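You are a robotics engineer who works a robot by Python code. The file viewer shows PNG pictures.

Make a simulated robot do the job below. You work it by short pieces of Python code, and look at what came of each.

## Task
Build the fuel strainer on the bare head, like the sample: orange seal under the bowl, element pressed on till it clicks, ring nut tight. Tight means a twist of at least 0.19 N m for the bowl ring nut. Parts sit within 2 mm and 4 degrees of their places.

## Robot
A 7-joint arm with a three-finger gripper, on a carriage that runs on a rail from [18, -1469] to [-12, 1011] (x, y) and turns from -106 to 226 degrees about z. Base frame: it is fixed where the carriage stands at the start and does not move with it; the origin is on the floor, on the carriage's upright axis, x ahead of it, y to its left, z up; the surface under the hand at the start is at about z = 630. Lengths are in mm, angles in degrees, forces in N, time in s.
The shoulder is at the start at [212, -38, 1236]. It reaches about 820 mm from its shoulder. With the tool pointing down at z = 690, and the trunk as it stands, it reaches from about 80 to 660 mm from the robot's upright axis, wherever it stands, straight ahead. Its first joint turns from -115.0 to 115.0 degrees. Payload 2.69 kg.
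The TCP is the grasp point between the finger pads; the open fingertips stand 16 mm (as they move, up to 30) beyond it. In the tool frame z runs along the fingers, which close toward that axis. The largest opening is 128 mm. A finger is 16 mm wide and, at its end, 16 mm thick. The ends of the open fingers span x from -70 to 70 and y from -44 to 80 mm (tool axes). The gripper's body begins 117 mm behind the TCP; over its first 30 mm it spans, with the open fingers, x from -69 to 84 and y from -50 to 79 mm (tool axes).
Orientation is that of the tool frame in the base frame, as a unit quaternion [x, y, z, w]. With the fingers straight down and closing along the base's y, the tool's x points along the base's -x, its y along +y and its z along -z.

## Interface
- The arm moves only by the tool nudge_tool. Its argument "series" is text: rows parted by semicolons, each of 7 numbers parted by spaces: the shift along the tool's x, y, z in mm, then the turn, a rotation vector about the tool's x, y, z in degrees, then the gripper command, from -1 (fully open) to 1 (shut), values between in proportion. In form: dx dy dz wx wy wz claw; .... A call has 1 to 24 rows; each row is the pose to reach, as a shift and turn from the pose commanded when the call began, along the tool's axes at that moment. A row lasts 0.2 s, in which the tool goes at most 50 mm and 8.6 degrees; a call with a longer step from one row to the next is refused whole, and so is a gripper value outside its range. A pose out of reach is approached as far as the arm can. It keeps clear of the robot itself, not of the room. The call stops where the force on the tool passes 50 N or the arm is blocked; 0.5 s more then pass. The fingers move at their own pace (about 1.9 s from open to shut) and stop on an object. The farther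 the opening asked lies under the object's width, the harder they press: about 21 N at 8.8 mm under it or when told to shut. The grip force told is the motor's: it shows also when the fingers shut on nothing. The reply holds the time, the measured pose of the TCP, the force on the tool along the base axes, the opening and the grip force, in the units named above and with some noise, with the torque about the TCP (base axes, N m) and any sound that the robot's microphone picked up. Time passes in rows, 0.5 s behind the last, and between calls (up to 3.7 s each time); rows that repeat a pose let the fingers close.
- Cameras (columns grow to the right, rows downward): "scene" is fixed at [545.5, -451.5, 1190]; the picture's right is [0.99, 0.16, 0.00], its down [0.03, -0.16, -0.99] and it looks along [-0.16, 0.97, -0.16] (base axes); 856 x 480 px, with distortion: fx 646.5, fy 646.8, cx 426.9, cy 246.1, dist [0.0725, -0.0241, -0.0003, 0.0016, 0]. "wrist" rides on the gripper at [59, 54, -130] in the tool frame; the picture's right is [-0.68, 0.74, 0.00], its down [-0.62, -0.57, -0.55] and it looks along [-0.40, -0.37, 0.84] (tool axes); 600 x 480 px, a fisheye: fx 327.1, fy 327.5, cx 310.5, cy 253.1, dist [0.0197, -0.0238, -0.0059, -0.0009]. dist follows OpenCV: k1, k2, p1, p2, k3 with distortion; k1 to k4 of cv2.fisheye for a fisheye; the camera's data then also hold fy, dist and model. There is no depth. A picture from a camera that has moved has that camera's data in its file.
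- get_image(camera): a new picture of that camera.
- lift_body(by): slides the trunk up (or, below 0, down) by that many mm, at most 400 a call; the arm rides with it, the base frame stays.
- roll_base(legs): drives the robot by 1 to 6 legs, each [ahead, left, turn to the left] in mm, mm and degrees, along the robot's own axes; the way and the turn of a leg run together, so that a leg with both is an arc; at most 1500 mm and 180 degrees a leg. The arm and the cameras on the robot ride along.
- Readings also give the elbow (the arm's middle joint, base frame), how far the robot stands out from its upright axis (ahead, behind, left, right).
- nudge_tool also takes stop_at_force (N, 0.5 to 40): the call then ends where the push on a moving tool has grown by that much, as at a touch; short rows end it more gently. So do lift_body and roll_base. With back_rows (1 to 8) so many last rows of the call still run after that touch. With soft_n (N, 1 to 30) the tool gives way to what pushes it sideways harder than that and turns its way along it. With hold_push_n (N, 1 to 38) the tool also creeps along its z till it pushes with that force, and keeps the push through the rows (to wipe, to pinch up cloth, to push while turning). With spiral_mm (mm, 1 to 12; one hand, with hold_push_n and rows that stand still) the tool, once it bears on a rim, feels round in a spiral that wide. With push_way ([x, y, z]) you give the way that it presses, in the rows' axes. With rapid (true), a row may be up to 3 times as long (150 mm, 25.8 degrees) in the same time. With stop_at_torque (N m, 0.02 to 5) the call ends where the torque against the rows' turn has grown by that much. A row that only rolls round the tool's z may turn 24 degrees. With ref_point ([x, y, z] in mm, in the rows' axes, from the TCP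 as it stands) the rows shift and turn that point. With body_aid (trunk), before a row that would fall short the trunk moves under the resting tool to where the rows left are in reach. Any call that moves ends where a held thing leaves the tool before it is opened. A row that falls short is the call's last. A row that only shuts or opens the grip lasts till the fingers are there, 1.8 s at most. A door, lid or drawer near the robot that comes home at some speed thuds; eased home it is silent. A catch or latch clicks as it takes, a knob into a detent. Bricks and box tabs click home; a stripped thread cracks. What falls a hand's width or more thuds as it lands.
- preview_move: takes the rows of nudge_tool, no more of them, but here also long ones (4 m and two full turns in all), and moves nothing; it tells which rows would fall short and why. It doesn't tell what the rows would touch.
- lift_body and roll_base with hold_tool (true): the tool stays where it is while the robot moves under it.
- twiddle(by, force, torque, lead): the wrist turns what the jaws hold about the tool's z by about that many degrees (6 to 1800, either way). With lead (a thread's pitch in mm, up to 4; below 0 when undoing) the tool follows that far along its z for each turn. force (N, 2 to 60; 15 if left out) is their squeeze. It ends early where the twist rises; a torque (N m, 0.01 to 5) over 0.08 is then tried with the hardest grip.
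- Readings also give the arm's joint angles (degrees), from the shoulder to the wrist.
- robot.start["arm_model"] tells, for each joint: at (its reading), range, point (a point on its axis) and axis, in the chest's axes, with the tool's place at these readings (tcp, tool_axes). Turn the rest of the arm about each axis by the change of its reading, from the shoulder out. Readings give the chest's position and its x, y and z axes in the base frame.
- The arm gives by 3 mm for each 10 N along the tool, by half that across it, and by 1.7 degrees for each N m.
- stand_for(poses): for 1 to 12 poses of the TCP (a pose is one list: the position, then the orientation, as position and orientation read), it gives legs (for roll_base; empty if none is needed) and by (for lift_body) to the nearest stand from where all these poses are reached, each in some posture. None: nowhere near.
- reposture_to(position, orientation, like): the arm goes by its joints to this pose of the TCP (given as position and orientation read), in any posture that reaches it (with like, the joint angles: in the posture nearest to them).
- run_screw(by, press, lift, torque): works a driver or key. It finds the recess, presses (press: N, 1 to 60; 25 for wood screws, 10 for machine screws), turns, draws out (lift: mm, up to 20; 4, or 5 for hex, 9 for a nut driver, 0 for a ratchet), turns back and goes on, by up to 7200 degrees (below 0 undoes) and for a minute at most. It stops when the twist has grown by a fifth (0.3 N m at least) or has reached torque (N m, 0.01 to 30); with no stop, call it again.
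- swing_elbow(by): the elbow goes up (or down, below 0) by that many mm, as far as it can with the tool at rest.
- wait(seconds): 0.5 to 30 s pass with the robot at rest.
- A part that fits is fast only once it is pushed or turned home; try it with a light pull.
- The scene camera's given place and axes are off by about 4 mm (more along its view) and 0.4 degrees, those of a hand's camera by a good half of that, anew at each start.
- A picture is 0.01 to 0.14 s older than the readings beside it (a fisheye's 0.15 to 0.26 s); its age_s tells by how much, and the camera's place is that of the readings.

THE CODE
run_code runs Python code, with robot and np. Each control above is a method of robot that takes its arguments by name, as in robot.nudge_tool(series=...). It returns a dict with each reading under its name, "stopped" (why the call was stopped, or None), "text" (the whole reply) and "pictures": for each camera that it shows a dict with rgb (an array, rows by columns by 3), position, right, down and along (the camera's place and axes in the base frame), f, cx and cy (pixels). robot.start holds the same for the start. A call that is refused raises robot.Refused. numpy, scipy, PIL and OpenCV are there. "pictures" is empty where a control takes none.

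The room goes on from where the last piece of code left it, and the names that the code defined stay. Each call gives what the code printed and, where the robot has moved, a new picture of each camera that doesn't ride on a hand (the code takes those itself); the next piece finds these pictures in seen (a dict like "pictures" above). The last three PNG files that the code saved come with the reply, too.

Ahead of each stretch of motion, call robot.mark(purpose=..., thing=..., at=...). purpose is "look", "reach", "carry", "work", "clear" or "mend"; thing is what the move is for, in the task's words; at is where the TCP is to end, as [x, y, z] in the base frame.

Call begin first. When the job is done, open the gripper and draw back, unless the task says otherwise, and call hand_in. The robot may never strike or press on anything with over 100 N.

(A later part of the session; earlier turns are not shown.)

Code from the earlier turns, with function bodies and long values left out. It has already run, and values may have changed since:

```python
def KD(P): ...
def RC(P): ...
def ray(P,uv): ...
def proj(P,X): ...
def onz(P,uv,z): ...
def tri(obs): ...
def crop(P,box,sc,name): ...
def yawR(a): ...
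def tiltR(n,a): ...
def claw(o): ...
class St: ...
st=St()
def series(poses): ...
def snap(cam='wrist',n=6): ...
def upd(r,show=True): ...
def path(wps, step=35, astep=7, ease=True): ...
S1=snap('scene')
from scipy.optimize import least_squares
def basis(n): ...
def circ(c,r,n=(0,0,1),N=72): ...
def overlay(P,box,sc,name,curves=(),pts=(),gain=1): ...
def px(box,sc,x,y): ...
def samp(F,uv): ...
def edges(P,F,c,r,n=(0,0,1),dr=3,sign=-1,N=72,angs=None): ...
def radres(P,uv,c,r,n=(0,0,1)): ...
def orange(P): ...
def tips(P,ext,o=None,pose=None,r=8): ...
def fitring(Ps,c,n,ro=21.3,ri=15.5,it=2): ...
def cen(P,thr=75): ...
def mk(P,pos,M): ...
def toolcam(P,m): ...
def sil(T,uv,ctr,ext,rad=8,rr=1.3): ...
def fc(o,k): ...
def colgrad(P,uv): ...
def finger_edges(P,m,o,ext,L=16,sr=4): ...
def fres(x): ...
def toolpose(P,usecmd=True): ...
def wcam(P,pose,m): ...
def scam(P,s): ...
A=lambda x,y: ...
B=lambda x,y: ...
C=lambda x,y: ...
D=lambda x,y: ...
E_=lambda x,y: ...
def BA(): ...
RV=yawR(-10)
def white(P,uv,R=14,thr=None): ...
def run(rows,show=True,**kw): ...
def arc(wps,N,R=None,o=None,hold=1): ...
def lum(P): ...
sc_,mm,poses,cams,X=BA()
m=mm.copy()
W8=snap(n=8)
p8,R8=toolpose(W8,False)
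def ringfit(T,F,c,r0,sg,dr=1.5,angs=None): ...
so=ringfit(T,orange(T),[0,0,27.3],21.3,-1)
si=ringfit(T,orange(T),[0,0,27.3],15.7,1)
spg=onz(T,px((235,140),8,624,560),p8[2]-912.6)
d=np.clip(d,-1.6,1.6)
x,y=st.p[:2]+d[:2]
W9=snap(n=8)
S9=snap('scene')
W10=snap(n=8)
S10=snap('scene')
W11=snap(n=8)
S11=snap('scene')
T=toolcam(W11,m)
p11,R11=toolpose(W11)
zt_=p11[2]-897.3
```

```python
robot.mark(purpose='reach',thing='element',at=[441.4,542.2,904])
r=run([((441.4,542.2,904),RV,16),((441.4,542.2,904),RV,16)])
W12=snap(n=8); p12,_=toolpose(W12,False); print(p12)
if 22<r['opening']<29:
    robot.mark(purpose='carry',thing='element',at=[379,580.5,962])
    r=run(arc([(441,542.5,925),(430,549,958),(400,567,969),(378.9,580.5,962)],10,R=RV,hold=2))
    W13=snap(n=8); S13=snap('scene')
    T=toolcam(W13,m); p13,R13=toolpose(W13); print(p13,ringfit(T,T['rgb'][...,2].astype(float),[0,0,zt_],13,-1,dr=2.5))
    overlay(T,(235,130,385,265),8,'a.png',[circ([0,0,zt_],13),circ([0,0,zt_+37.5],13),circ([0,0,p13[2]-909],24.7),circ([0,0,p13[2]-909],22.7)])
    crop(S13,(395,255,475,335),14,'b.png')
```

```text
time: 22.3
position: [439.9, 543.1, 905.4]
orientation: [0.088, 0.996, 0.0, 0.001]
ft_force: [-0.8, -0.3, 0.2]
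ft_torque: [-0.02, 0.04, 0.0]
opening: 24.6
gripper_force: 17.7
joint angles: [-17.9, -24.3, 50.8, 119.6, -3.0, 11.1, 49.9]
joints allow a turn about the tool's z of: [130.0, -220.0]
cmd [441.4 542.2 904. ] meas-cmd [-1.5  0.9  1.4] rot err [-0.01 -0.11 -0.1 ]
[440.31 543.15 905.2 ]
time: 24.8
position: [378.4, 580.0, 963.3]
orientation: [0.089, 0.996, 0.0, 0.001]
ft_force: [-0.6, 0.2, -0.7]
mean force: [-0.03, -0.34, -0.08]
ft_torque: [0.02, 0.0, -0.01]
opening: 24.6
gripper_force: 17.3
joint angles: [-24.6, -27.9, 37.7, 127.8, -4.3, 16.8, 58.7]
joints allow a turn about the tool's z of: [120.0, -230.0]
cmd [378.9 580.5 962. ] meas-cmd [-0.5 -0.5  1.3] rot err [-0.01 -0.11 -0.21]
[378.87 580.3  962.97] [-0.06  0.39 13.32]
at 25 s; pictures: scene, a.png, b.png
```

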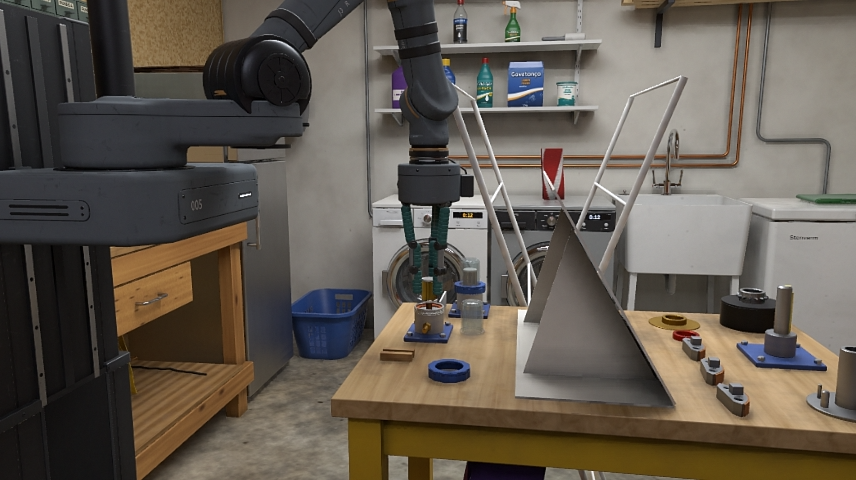

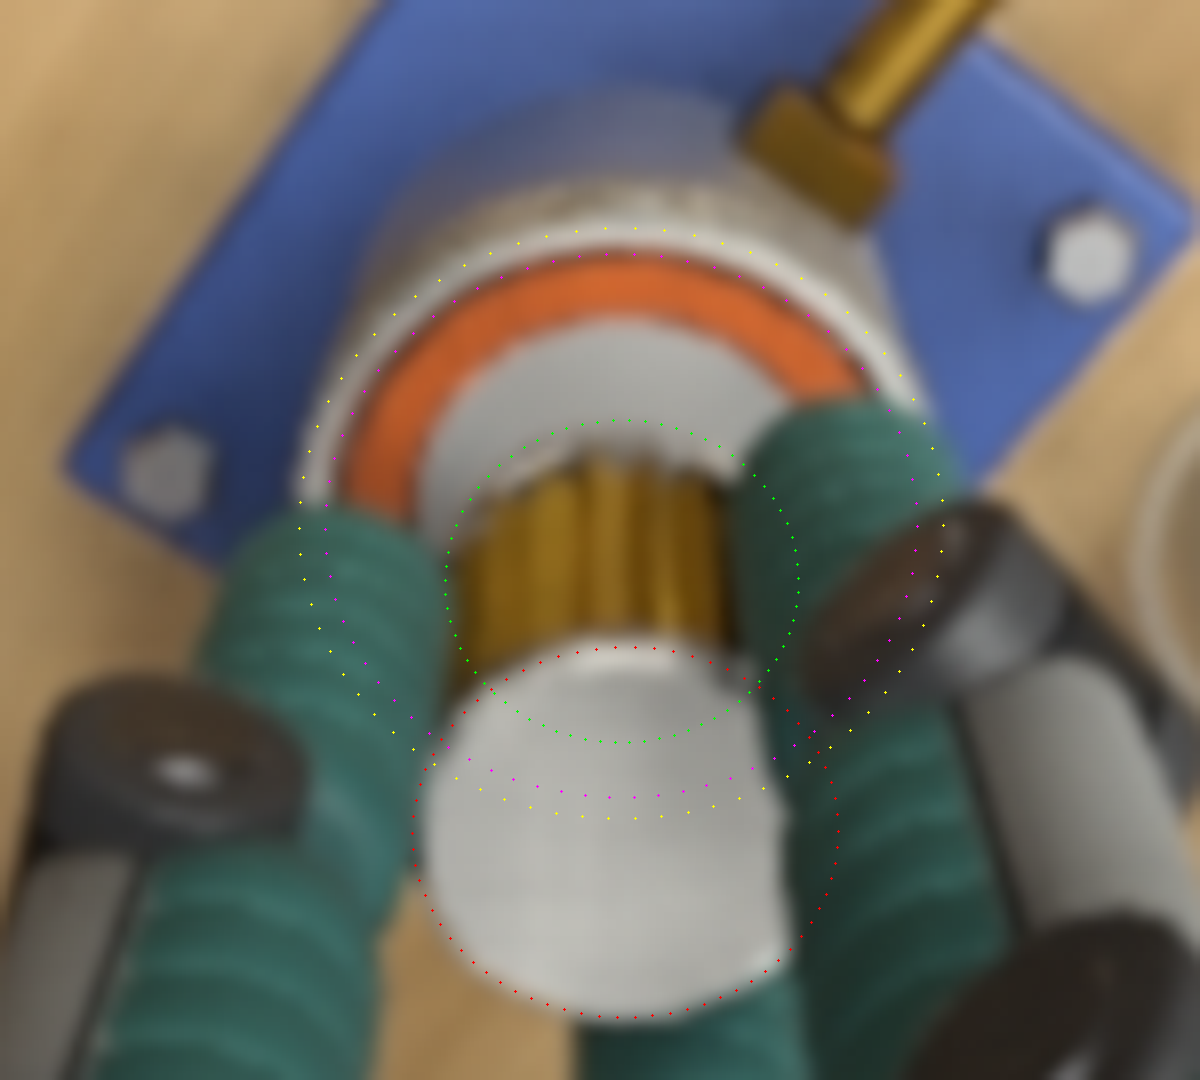

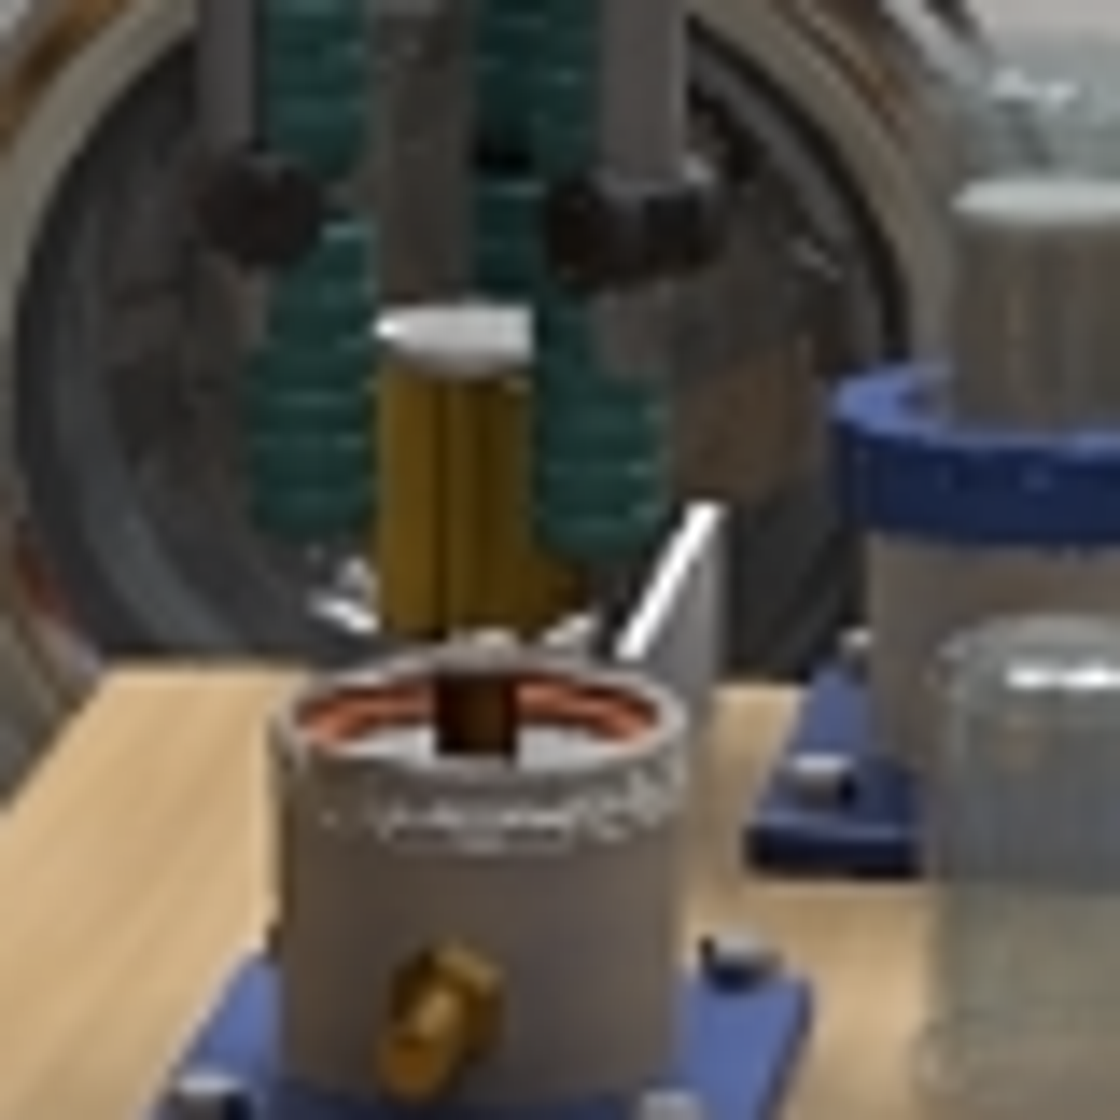

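```python
x,y=378.7,580.7
robot.mark(purpose='work',thing='element',at=[x,y,950])
r=run([((x,y,z),RV,16) for z in [960,958.5]+list(np.arange(957.3,945.5,-1.2))],stop_at_force=6)
W14=snap(n=4); S14=snap('scene')
print(toolpose(W14,False)[0])
overlay(toolcam(W14,m),(235,130,385,265),8,'a.png',[circ([0,0,zt_],13),circ([0,0,zt_+37.5],13),circ([0,0,st.mp[2]-909],24.7)])
crop(S14,(395,255,475,335),14,'b.png')
```

```text
time: 28.0
position: [376.9, 580.7, 949.1]
orientation: [0.089, 0.996, 0.001, 0.0]
ft_force: [-2.1, -0.4, 0.3]
ft_torque: [0.21, 0.02, 0.0]
opening: 24.6
gripper_force: 17.1
joint angles: [-24.4, -28.1, 40.4, 127.6, -2.7, 13.8, 58.6]
joints allow a turn about the tool's z of: [120.0, -230.0]
heard: snap
stopped in row 12: the force on the tool changed by as much as was asked; the commanded pose now lies on the row's line, as far along as the tool got
cmd [378.7 580.7 949.1] meas-cmd [-1.8  0.   0. ] rot err [ 0.11 -0.01 -0.21]
[377.73 581.14 950.04]
at 28 s; pictures: scene, a.png, b.png
```

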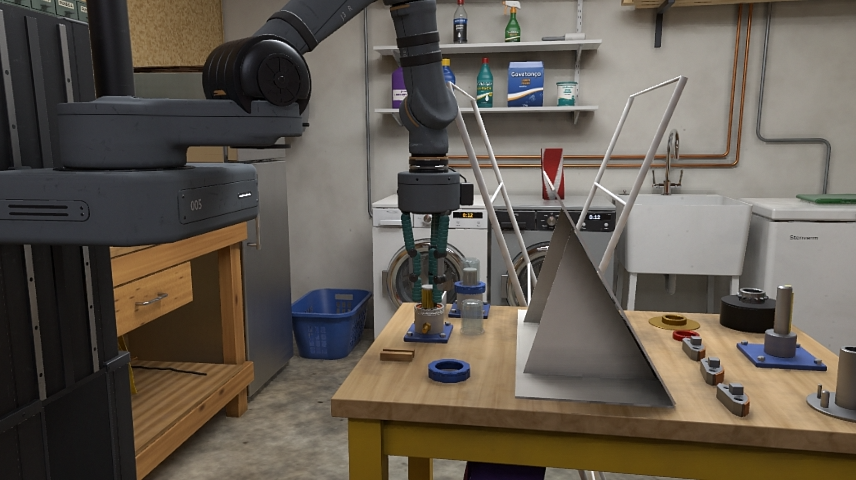

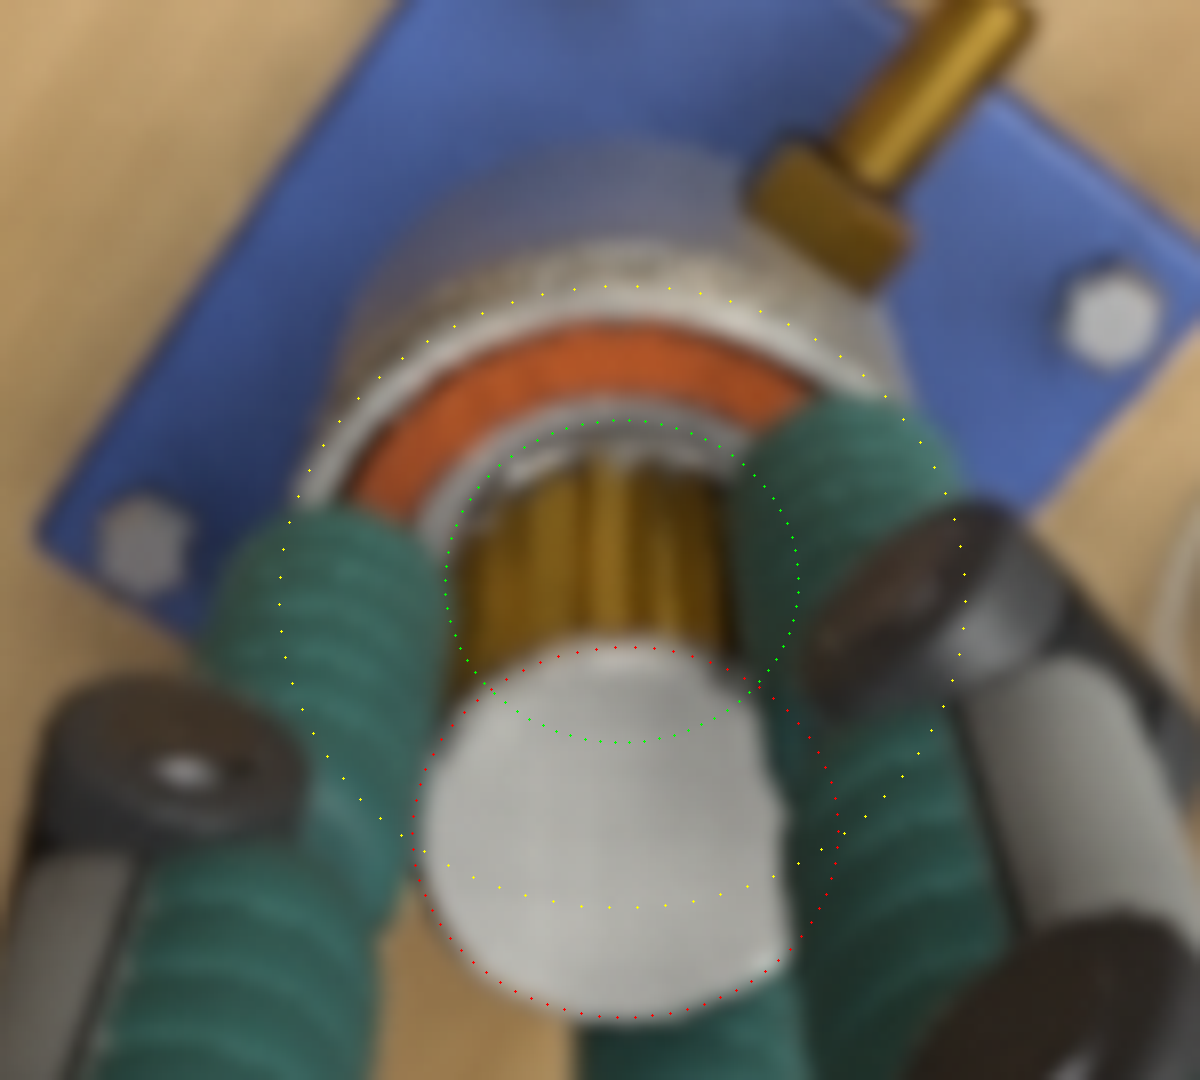

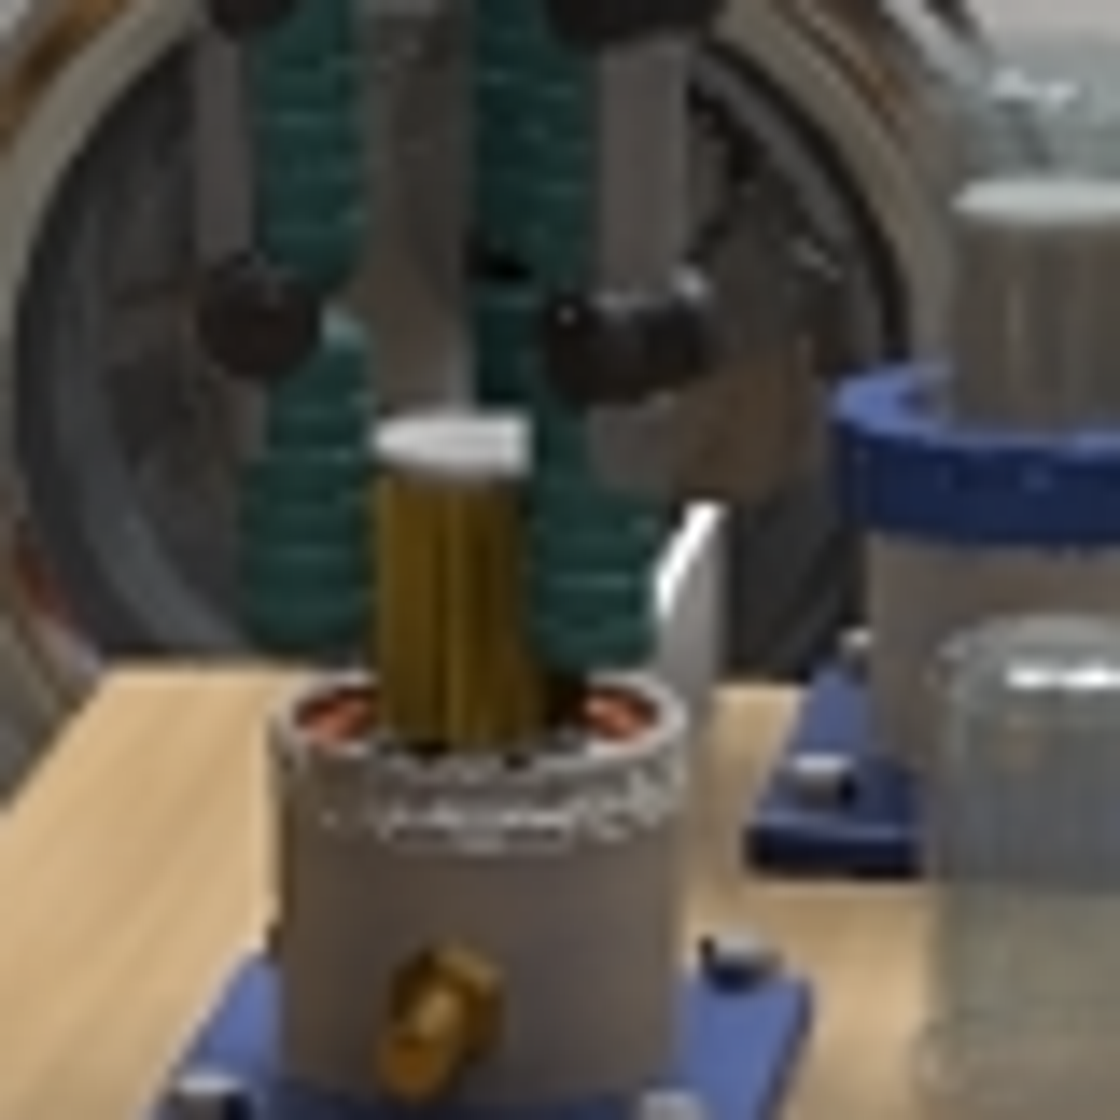

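```python
st.p=np.array([378.7,580.7,949.7]); pe=st.p.copy()
robot.mark(purpose='work',thing='element',at=list(pe+[0,0,1.4]))
r=run([(pe+[0,0,0.7],RV,16)]+[(pe+[0,0,1.4],RV,16)]*3)
W15=snap(n=4)
print(white(W14,(374,170)),white(W15,(374,170)))
# bowl measurements from earlier views
bc=np.array([446.5,612,859.7])
for k,nm in ((5,'a.png'),(7,'b.png')):
    u=proj(cams[k],bc+[0,0,25]).astype(int); bx=(u[0]-70,max(u[1]-55,0),u[0]+70,max(u[1]-55,0)+115)
    overlay(cams[k],bx,8,nm,[circ(bc+[0,0,2],21),circ(bc+[0,0,52],18)])
overlay(mk(S1,cams['S']['position'],RC(cams['S'])),(440,250,505,345),12,'c.png',[circ(bc+[0,0,2],21),circ(bc+[0,0,52],18)])
```

```text
time: 28.8
position: [376.9, 580.7, 949.1]
orientation: [0.089, 0.996, 0.001, 0.0]
ft_force: [-1.2, -1.6, -3.2]
mean force: [-0.82, -0.48, -3.15]
ft_torque: [0.12, 0.02, -0.03]
opening: 24.6
gripper_force: 17.3
joint angles: [-24.5, -28.1, 40.3, 127.7, -2.9, 13.7, 58.9]
joints allow a turn about the tool's z of: [120.0, -230.0]
cmd [378.7 580.7 951.1] meas-cmd [-1.8  0.  -2. ] rot err [ 0.11 -0.01 -0.21]
[373.96 169.65] [373.94 169.58]
at 29 s; pictures: scene, a.png, b.png, c.png
```

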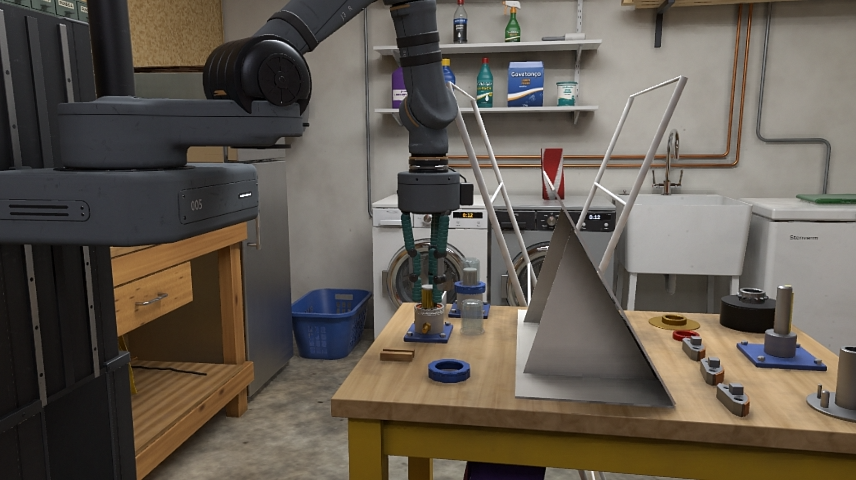

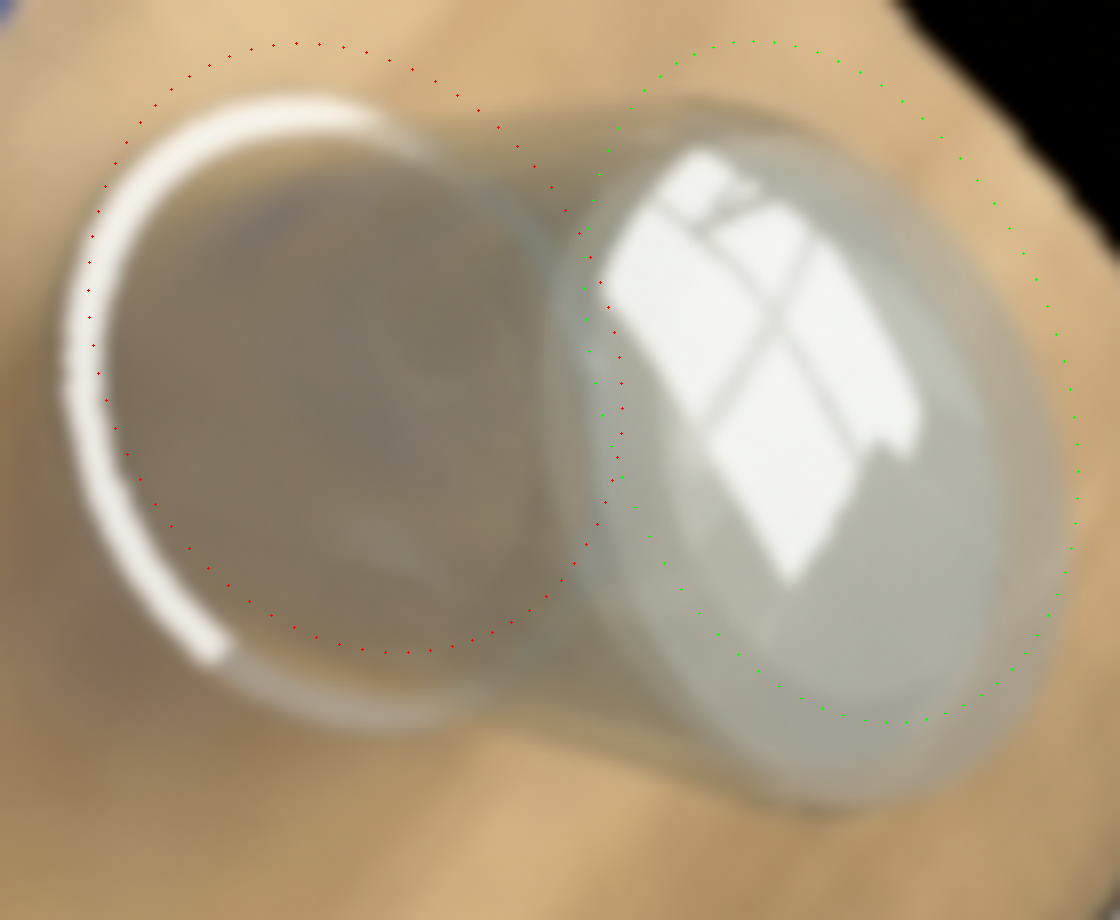

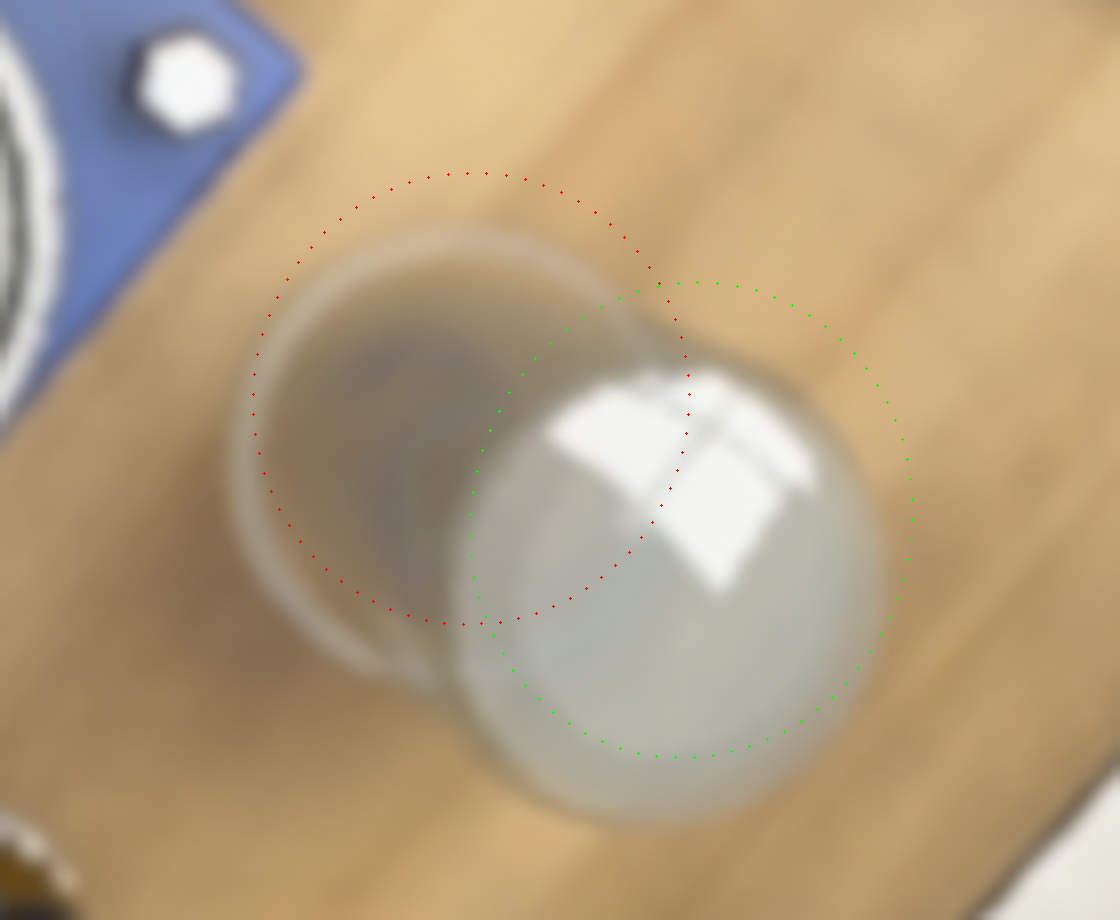

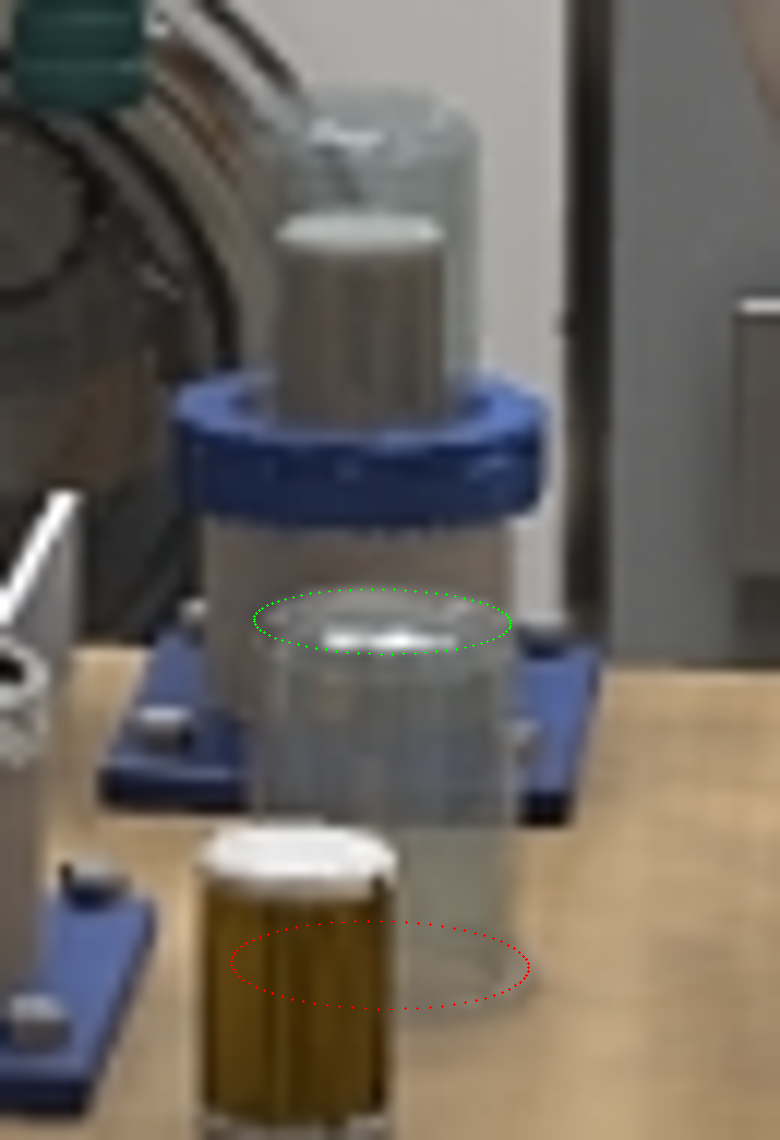

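```python
bc=np.array([448.5,606.5,859.7])
for k in (4,5,6,7):
    P=cams[k]; F=P['rgb'][...,2].astype(float)
    print(k,ringfit(P,F,bc+[0,0,2.5],21.5,-1,dr=2,angs=np.arange(115,300,4)),ringfit(P,F,bc+[0,0,2.5],18.5,1,dr=2,angs=np.arange(115,300,4)))
for k,nm in ((5,'a.png'),(7,'b.png')):
    u=proj(cams[k],bc+[0,0,25]).astype(int); bx=(u[0]-70,max(u[1]-55,0),u[0]+70,max(u[1]-55,0)+115)
    overlay(cams[k],bx,8,nm,[circ(bc+[0,0,2.5],21.5),circ(bc+[0,0,49],18.5)])
```

```text
4 [448.64 607.22  21.61] [448.63 607.37  18.97]
5 [448.7  607.4   21.64] [448.83 607.61  19.15]
6 [448.56 607.27  21.57] [448.68 607.46  19.08]
7 [449.   606.8   21.61] [449.12 606.93  19.07]
at 29 s; pictures: a.png, b.png
```

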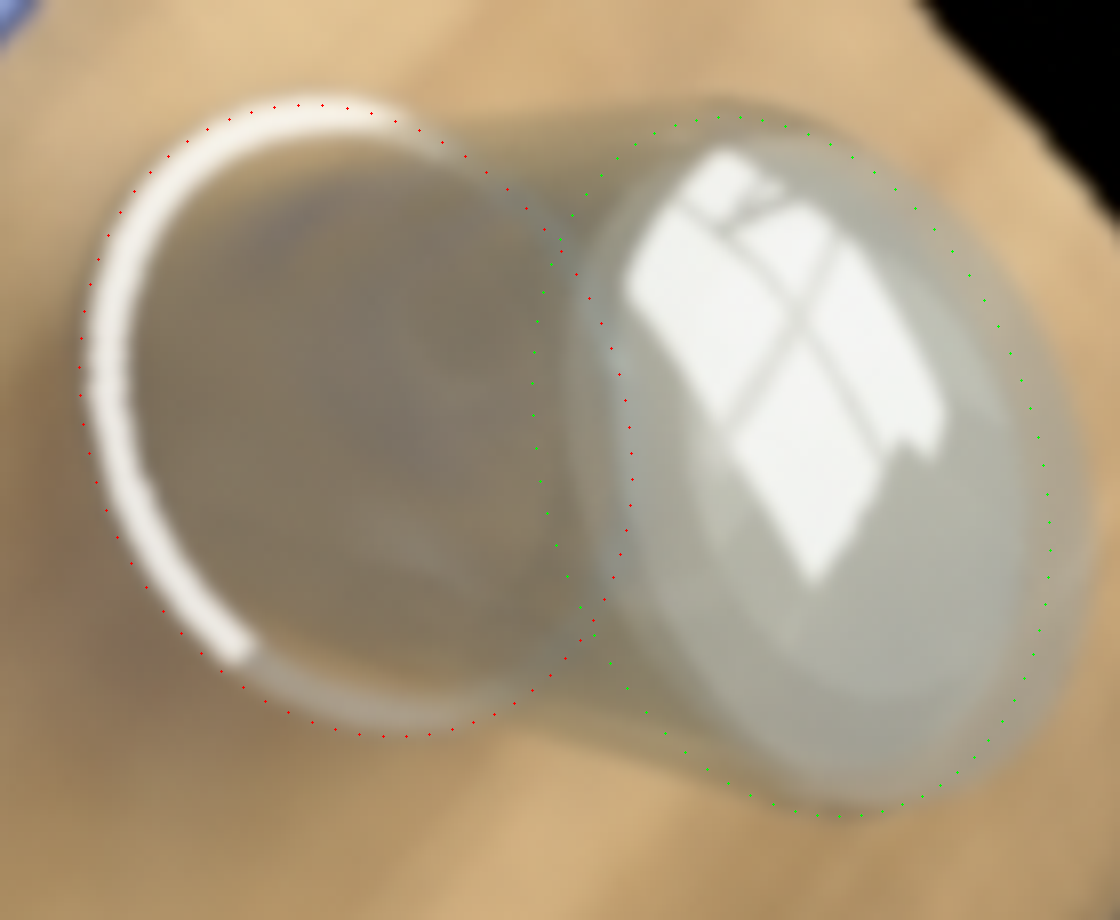

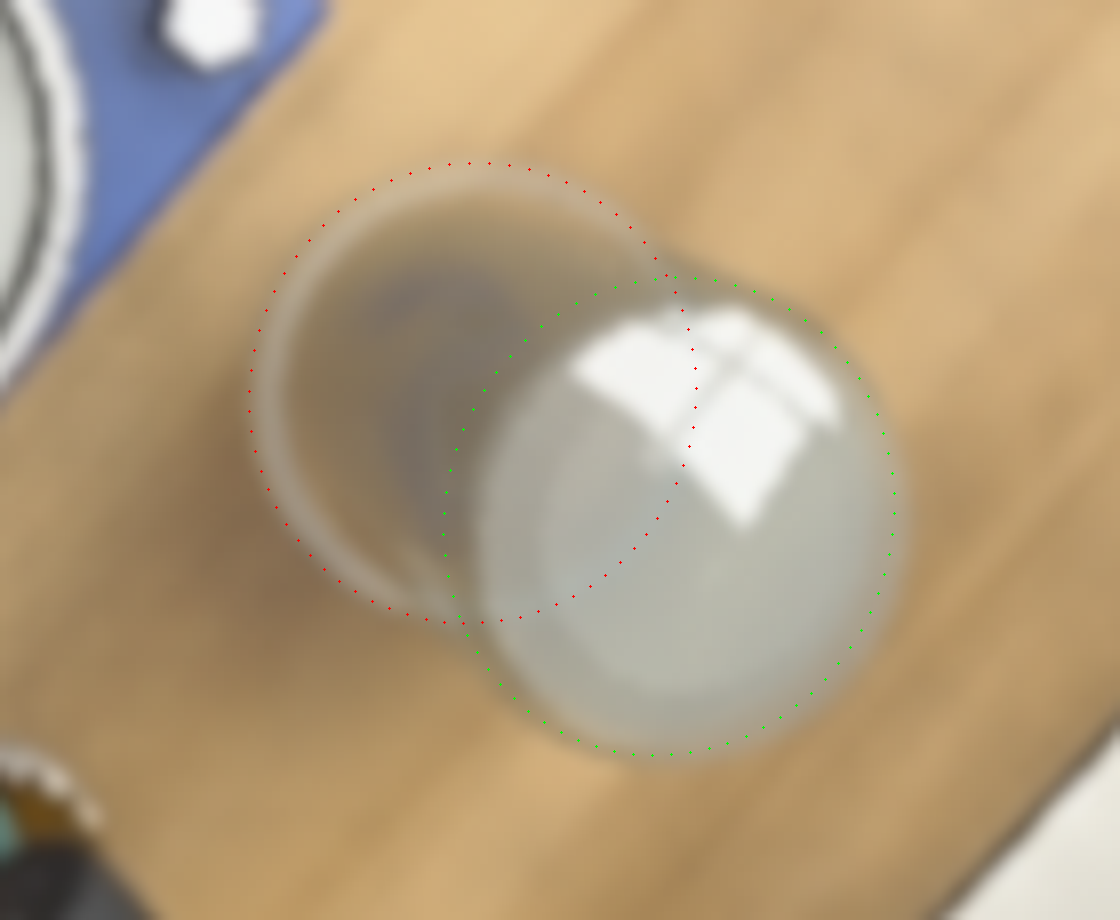

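```python
robot.mark(purpose='clear',thing='element',at=list(pe))
r=run([(pe,RV,36)],show=False); print(r['opening'],r['stopped'])
robot.mark(purpose='reach',thing='bowl',at=[448.8,607.1,914])
r=run(arc([(379,580.8,972),(392,586,986),(428,599,984),(447.5,606.6,960),(448.6,607.1,940),(448.6,607.1,913.5)],12,R=RV,o=52,hold=1))
W16=snap(n=6); S16=snap('scene')
T=toolcam(W16,m); p16,R16=toolpose(W16); zb=p16[2]-859.7; print(p16,zb)
overlay(T,(235,140,385,285),8,'a.png',[circ([0,0,zb-2.5],21.6),circ([0,0,zb-52],18.5)])
crop(S16,(405,255,505,350),12,'b.png')
```

```text
cmd [378.7 580.7 949.7] meas-cmd [-1.6  0.3 -0.6] rot err [ 0.22 -0.13 -0.1 ]
35.8 None
time: 32.3
position: [448.8, 606.9, 914.0]
orientation: [0.089, 0.996, 0.002, 0.001]
ft_force: [0.1, -0.5, -0.6]
ft_torque: [0.03, -0.02, -0.03]
opening: 52.1
gripper_force: 0.1
joint angles: [-24.0, -22.3, 52.5, 107.5, -5.4, 23.0, 50.6]
joints allow a turn about the tool's z of: [130.0, -220.0]
cmd [448.6 607.1 913.5] meas-cmd [ 0.2 -0.2  0.5] rot err [ 0.22 -0.13 -0.21]
[448.61 606.91 914.22] 54.52422407166273
at 32 s; pictures: scene, a.png, b.png
```

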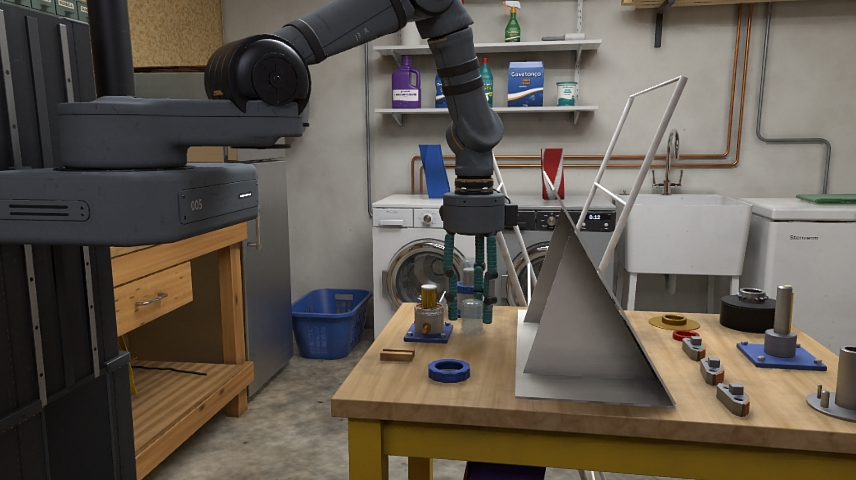

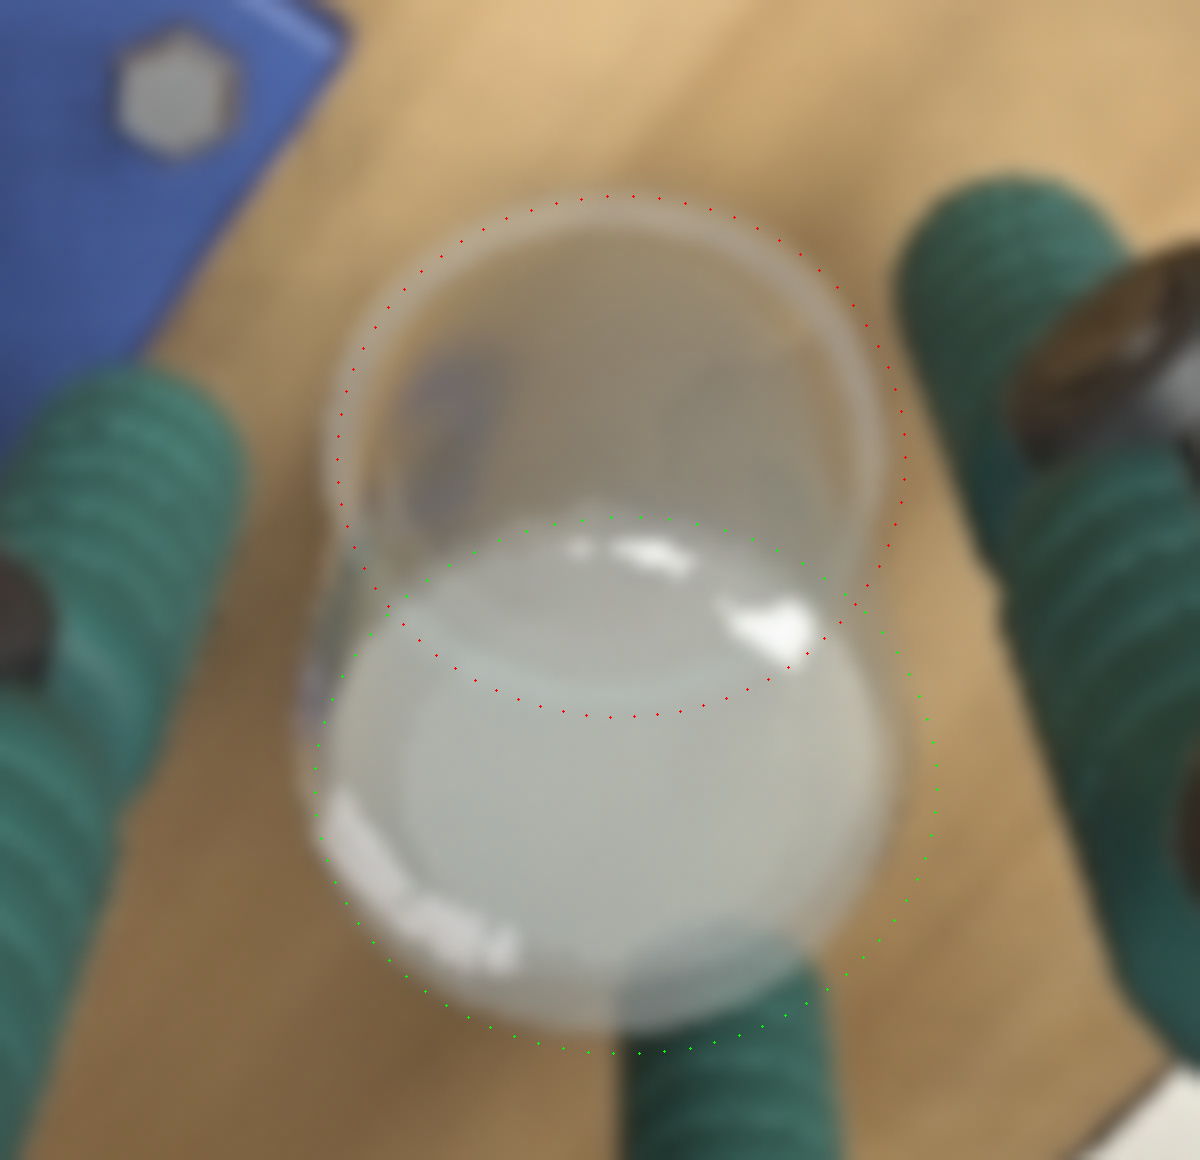

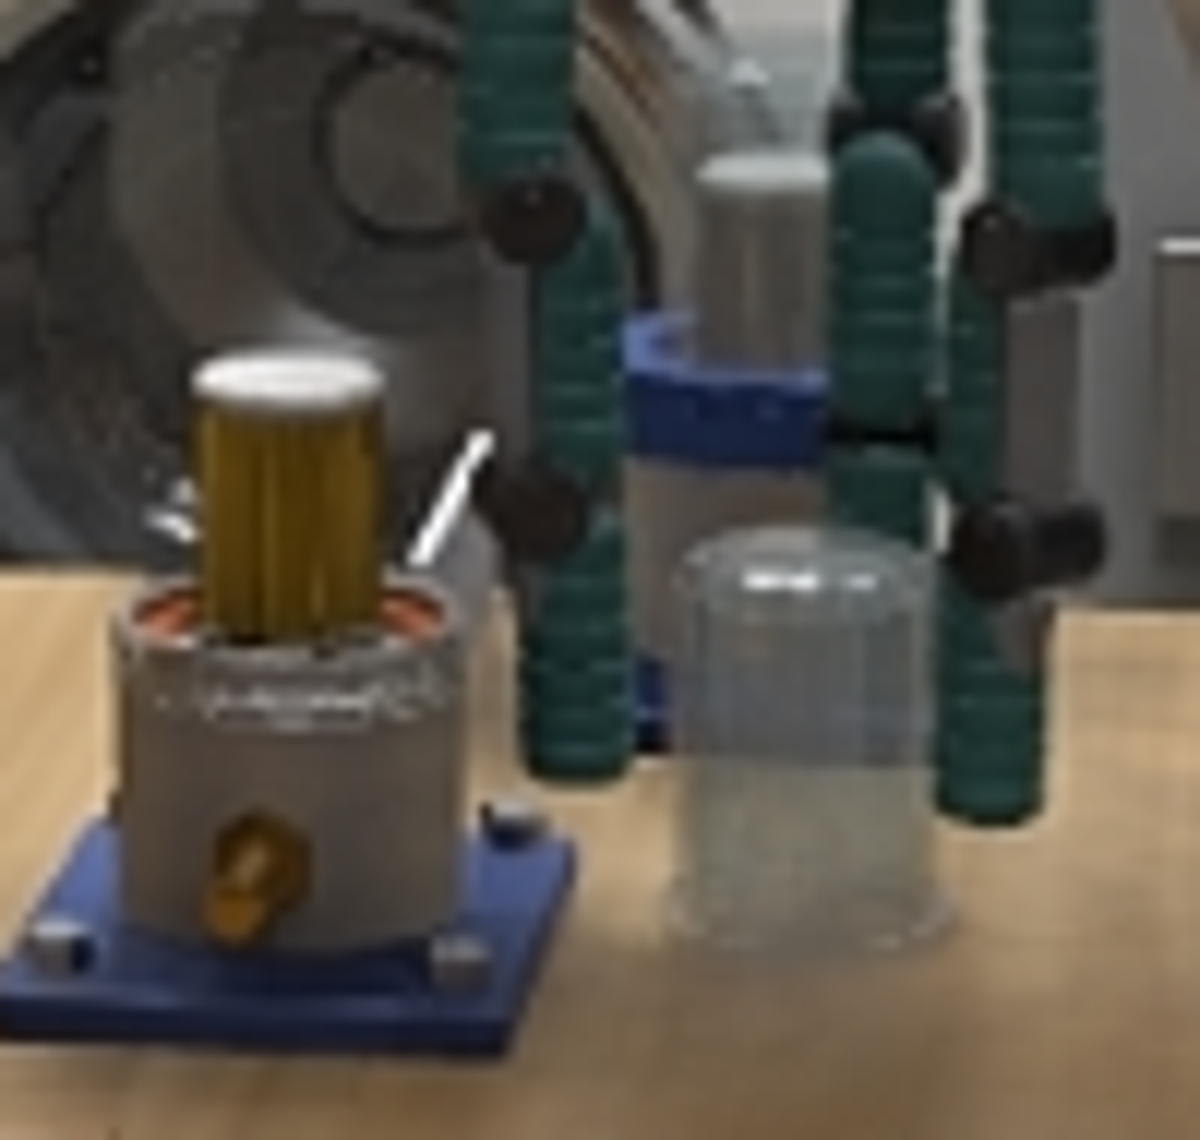

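```python
robot.mark(purpose='reach',thing='bowl',at=[448,606.8,914])
r=run([((448.1,606.8,913.5),RV,30.5)]*2)
W17=snap(n=4); print(toolpose(W17,False)[0])
if 33<r['opening']<40:
    robot.mark(purpose='carry',thing='bowl',at=[378.6,580.6,962])
    r=run(arc([(448,606.8,950),(438,603,995),(405,590.5,1011),(378.6,580.6,1002)],11,R=RV,hold=2))
    W18=snap(n=8); S18=snap('scene')
    T=toolcam(W18,m); p18,R18=toolpose(W18); print(p18)
    overlay(T,(235,120,385,285),7,'a.png',[circ([0,0,zb-2.5],21.6),circ([0,0,zb-52],18.5),circ([0,0,p18[2]-909],24.7),circ([0,0,p18[2]-942.3],13)])
    crop(S18,(395,235,475,325),12,'b.png')
```

```text
time: 36.2
position: [447.7, 608.1, 914.3]
orientation: [0.089, 0.996, 0.002, 0.001]
ft_force: [-1.0, -0.8, -0.5]
ft_torque: [0.02, -0.01, -0.01]
opening: 35.9
gripper_force: 12.4
joint angles: [-24.1, -22.4, 52.4, 107.8, -5.4, 22.8, 50.7]
joints allow a turn about the tool's z of: [130.0, -220.0]
cmd [448.1 606.8 913.5] meas-cmd [-0.4  1.3  0.8] rot err [ 0.22 -0.13 -0.21]
[448.52 607.71 914.39]
time: 37.1
position: [449.6, 605.6, 935.2]
orientation: [0.089, 0.996, 0.002, 0.001]
ft_force: [-1.0, -0.1, 0.6]
ft_torque: [0.05, 0.0, 0.0]
opening: 35.9
gripper_force: 12.2
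joint angles: [-23.9, -22.4, 48.6, 108.6, -6.3, 26.2, 49.6]
joints allow a turn about the tool's z of: [130.0, -220.0]
stopped in row 3: the held thing left the tool; the commanded pose is now the measured one
cmd reset to measured
cmd [449.6 605.6 935.2] meas-cmd [0. 0. 0.] rot err [0. 0. 0.]
[449.38 606.21 936.22]
at 37 s; pictures: scene, a.png, b.png
```

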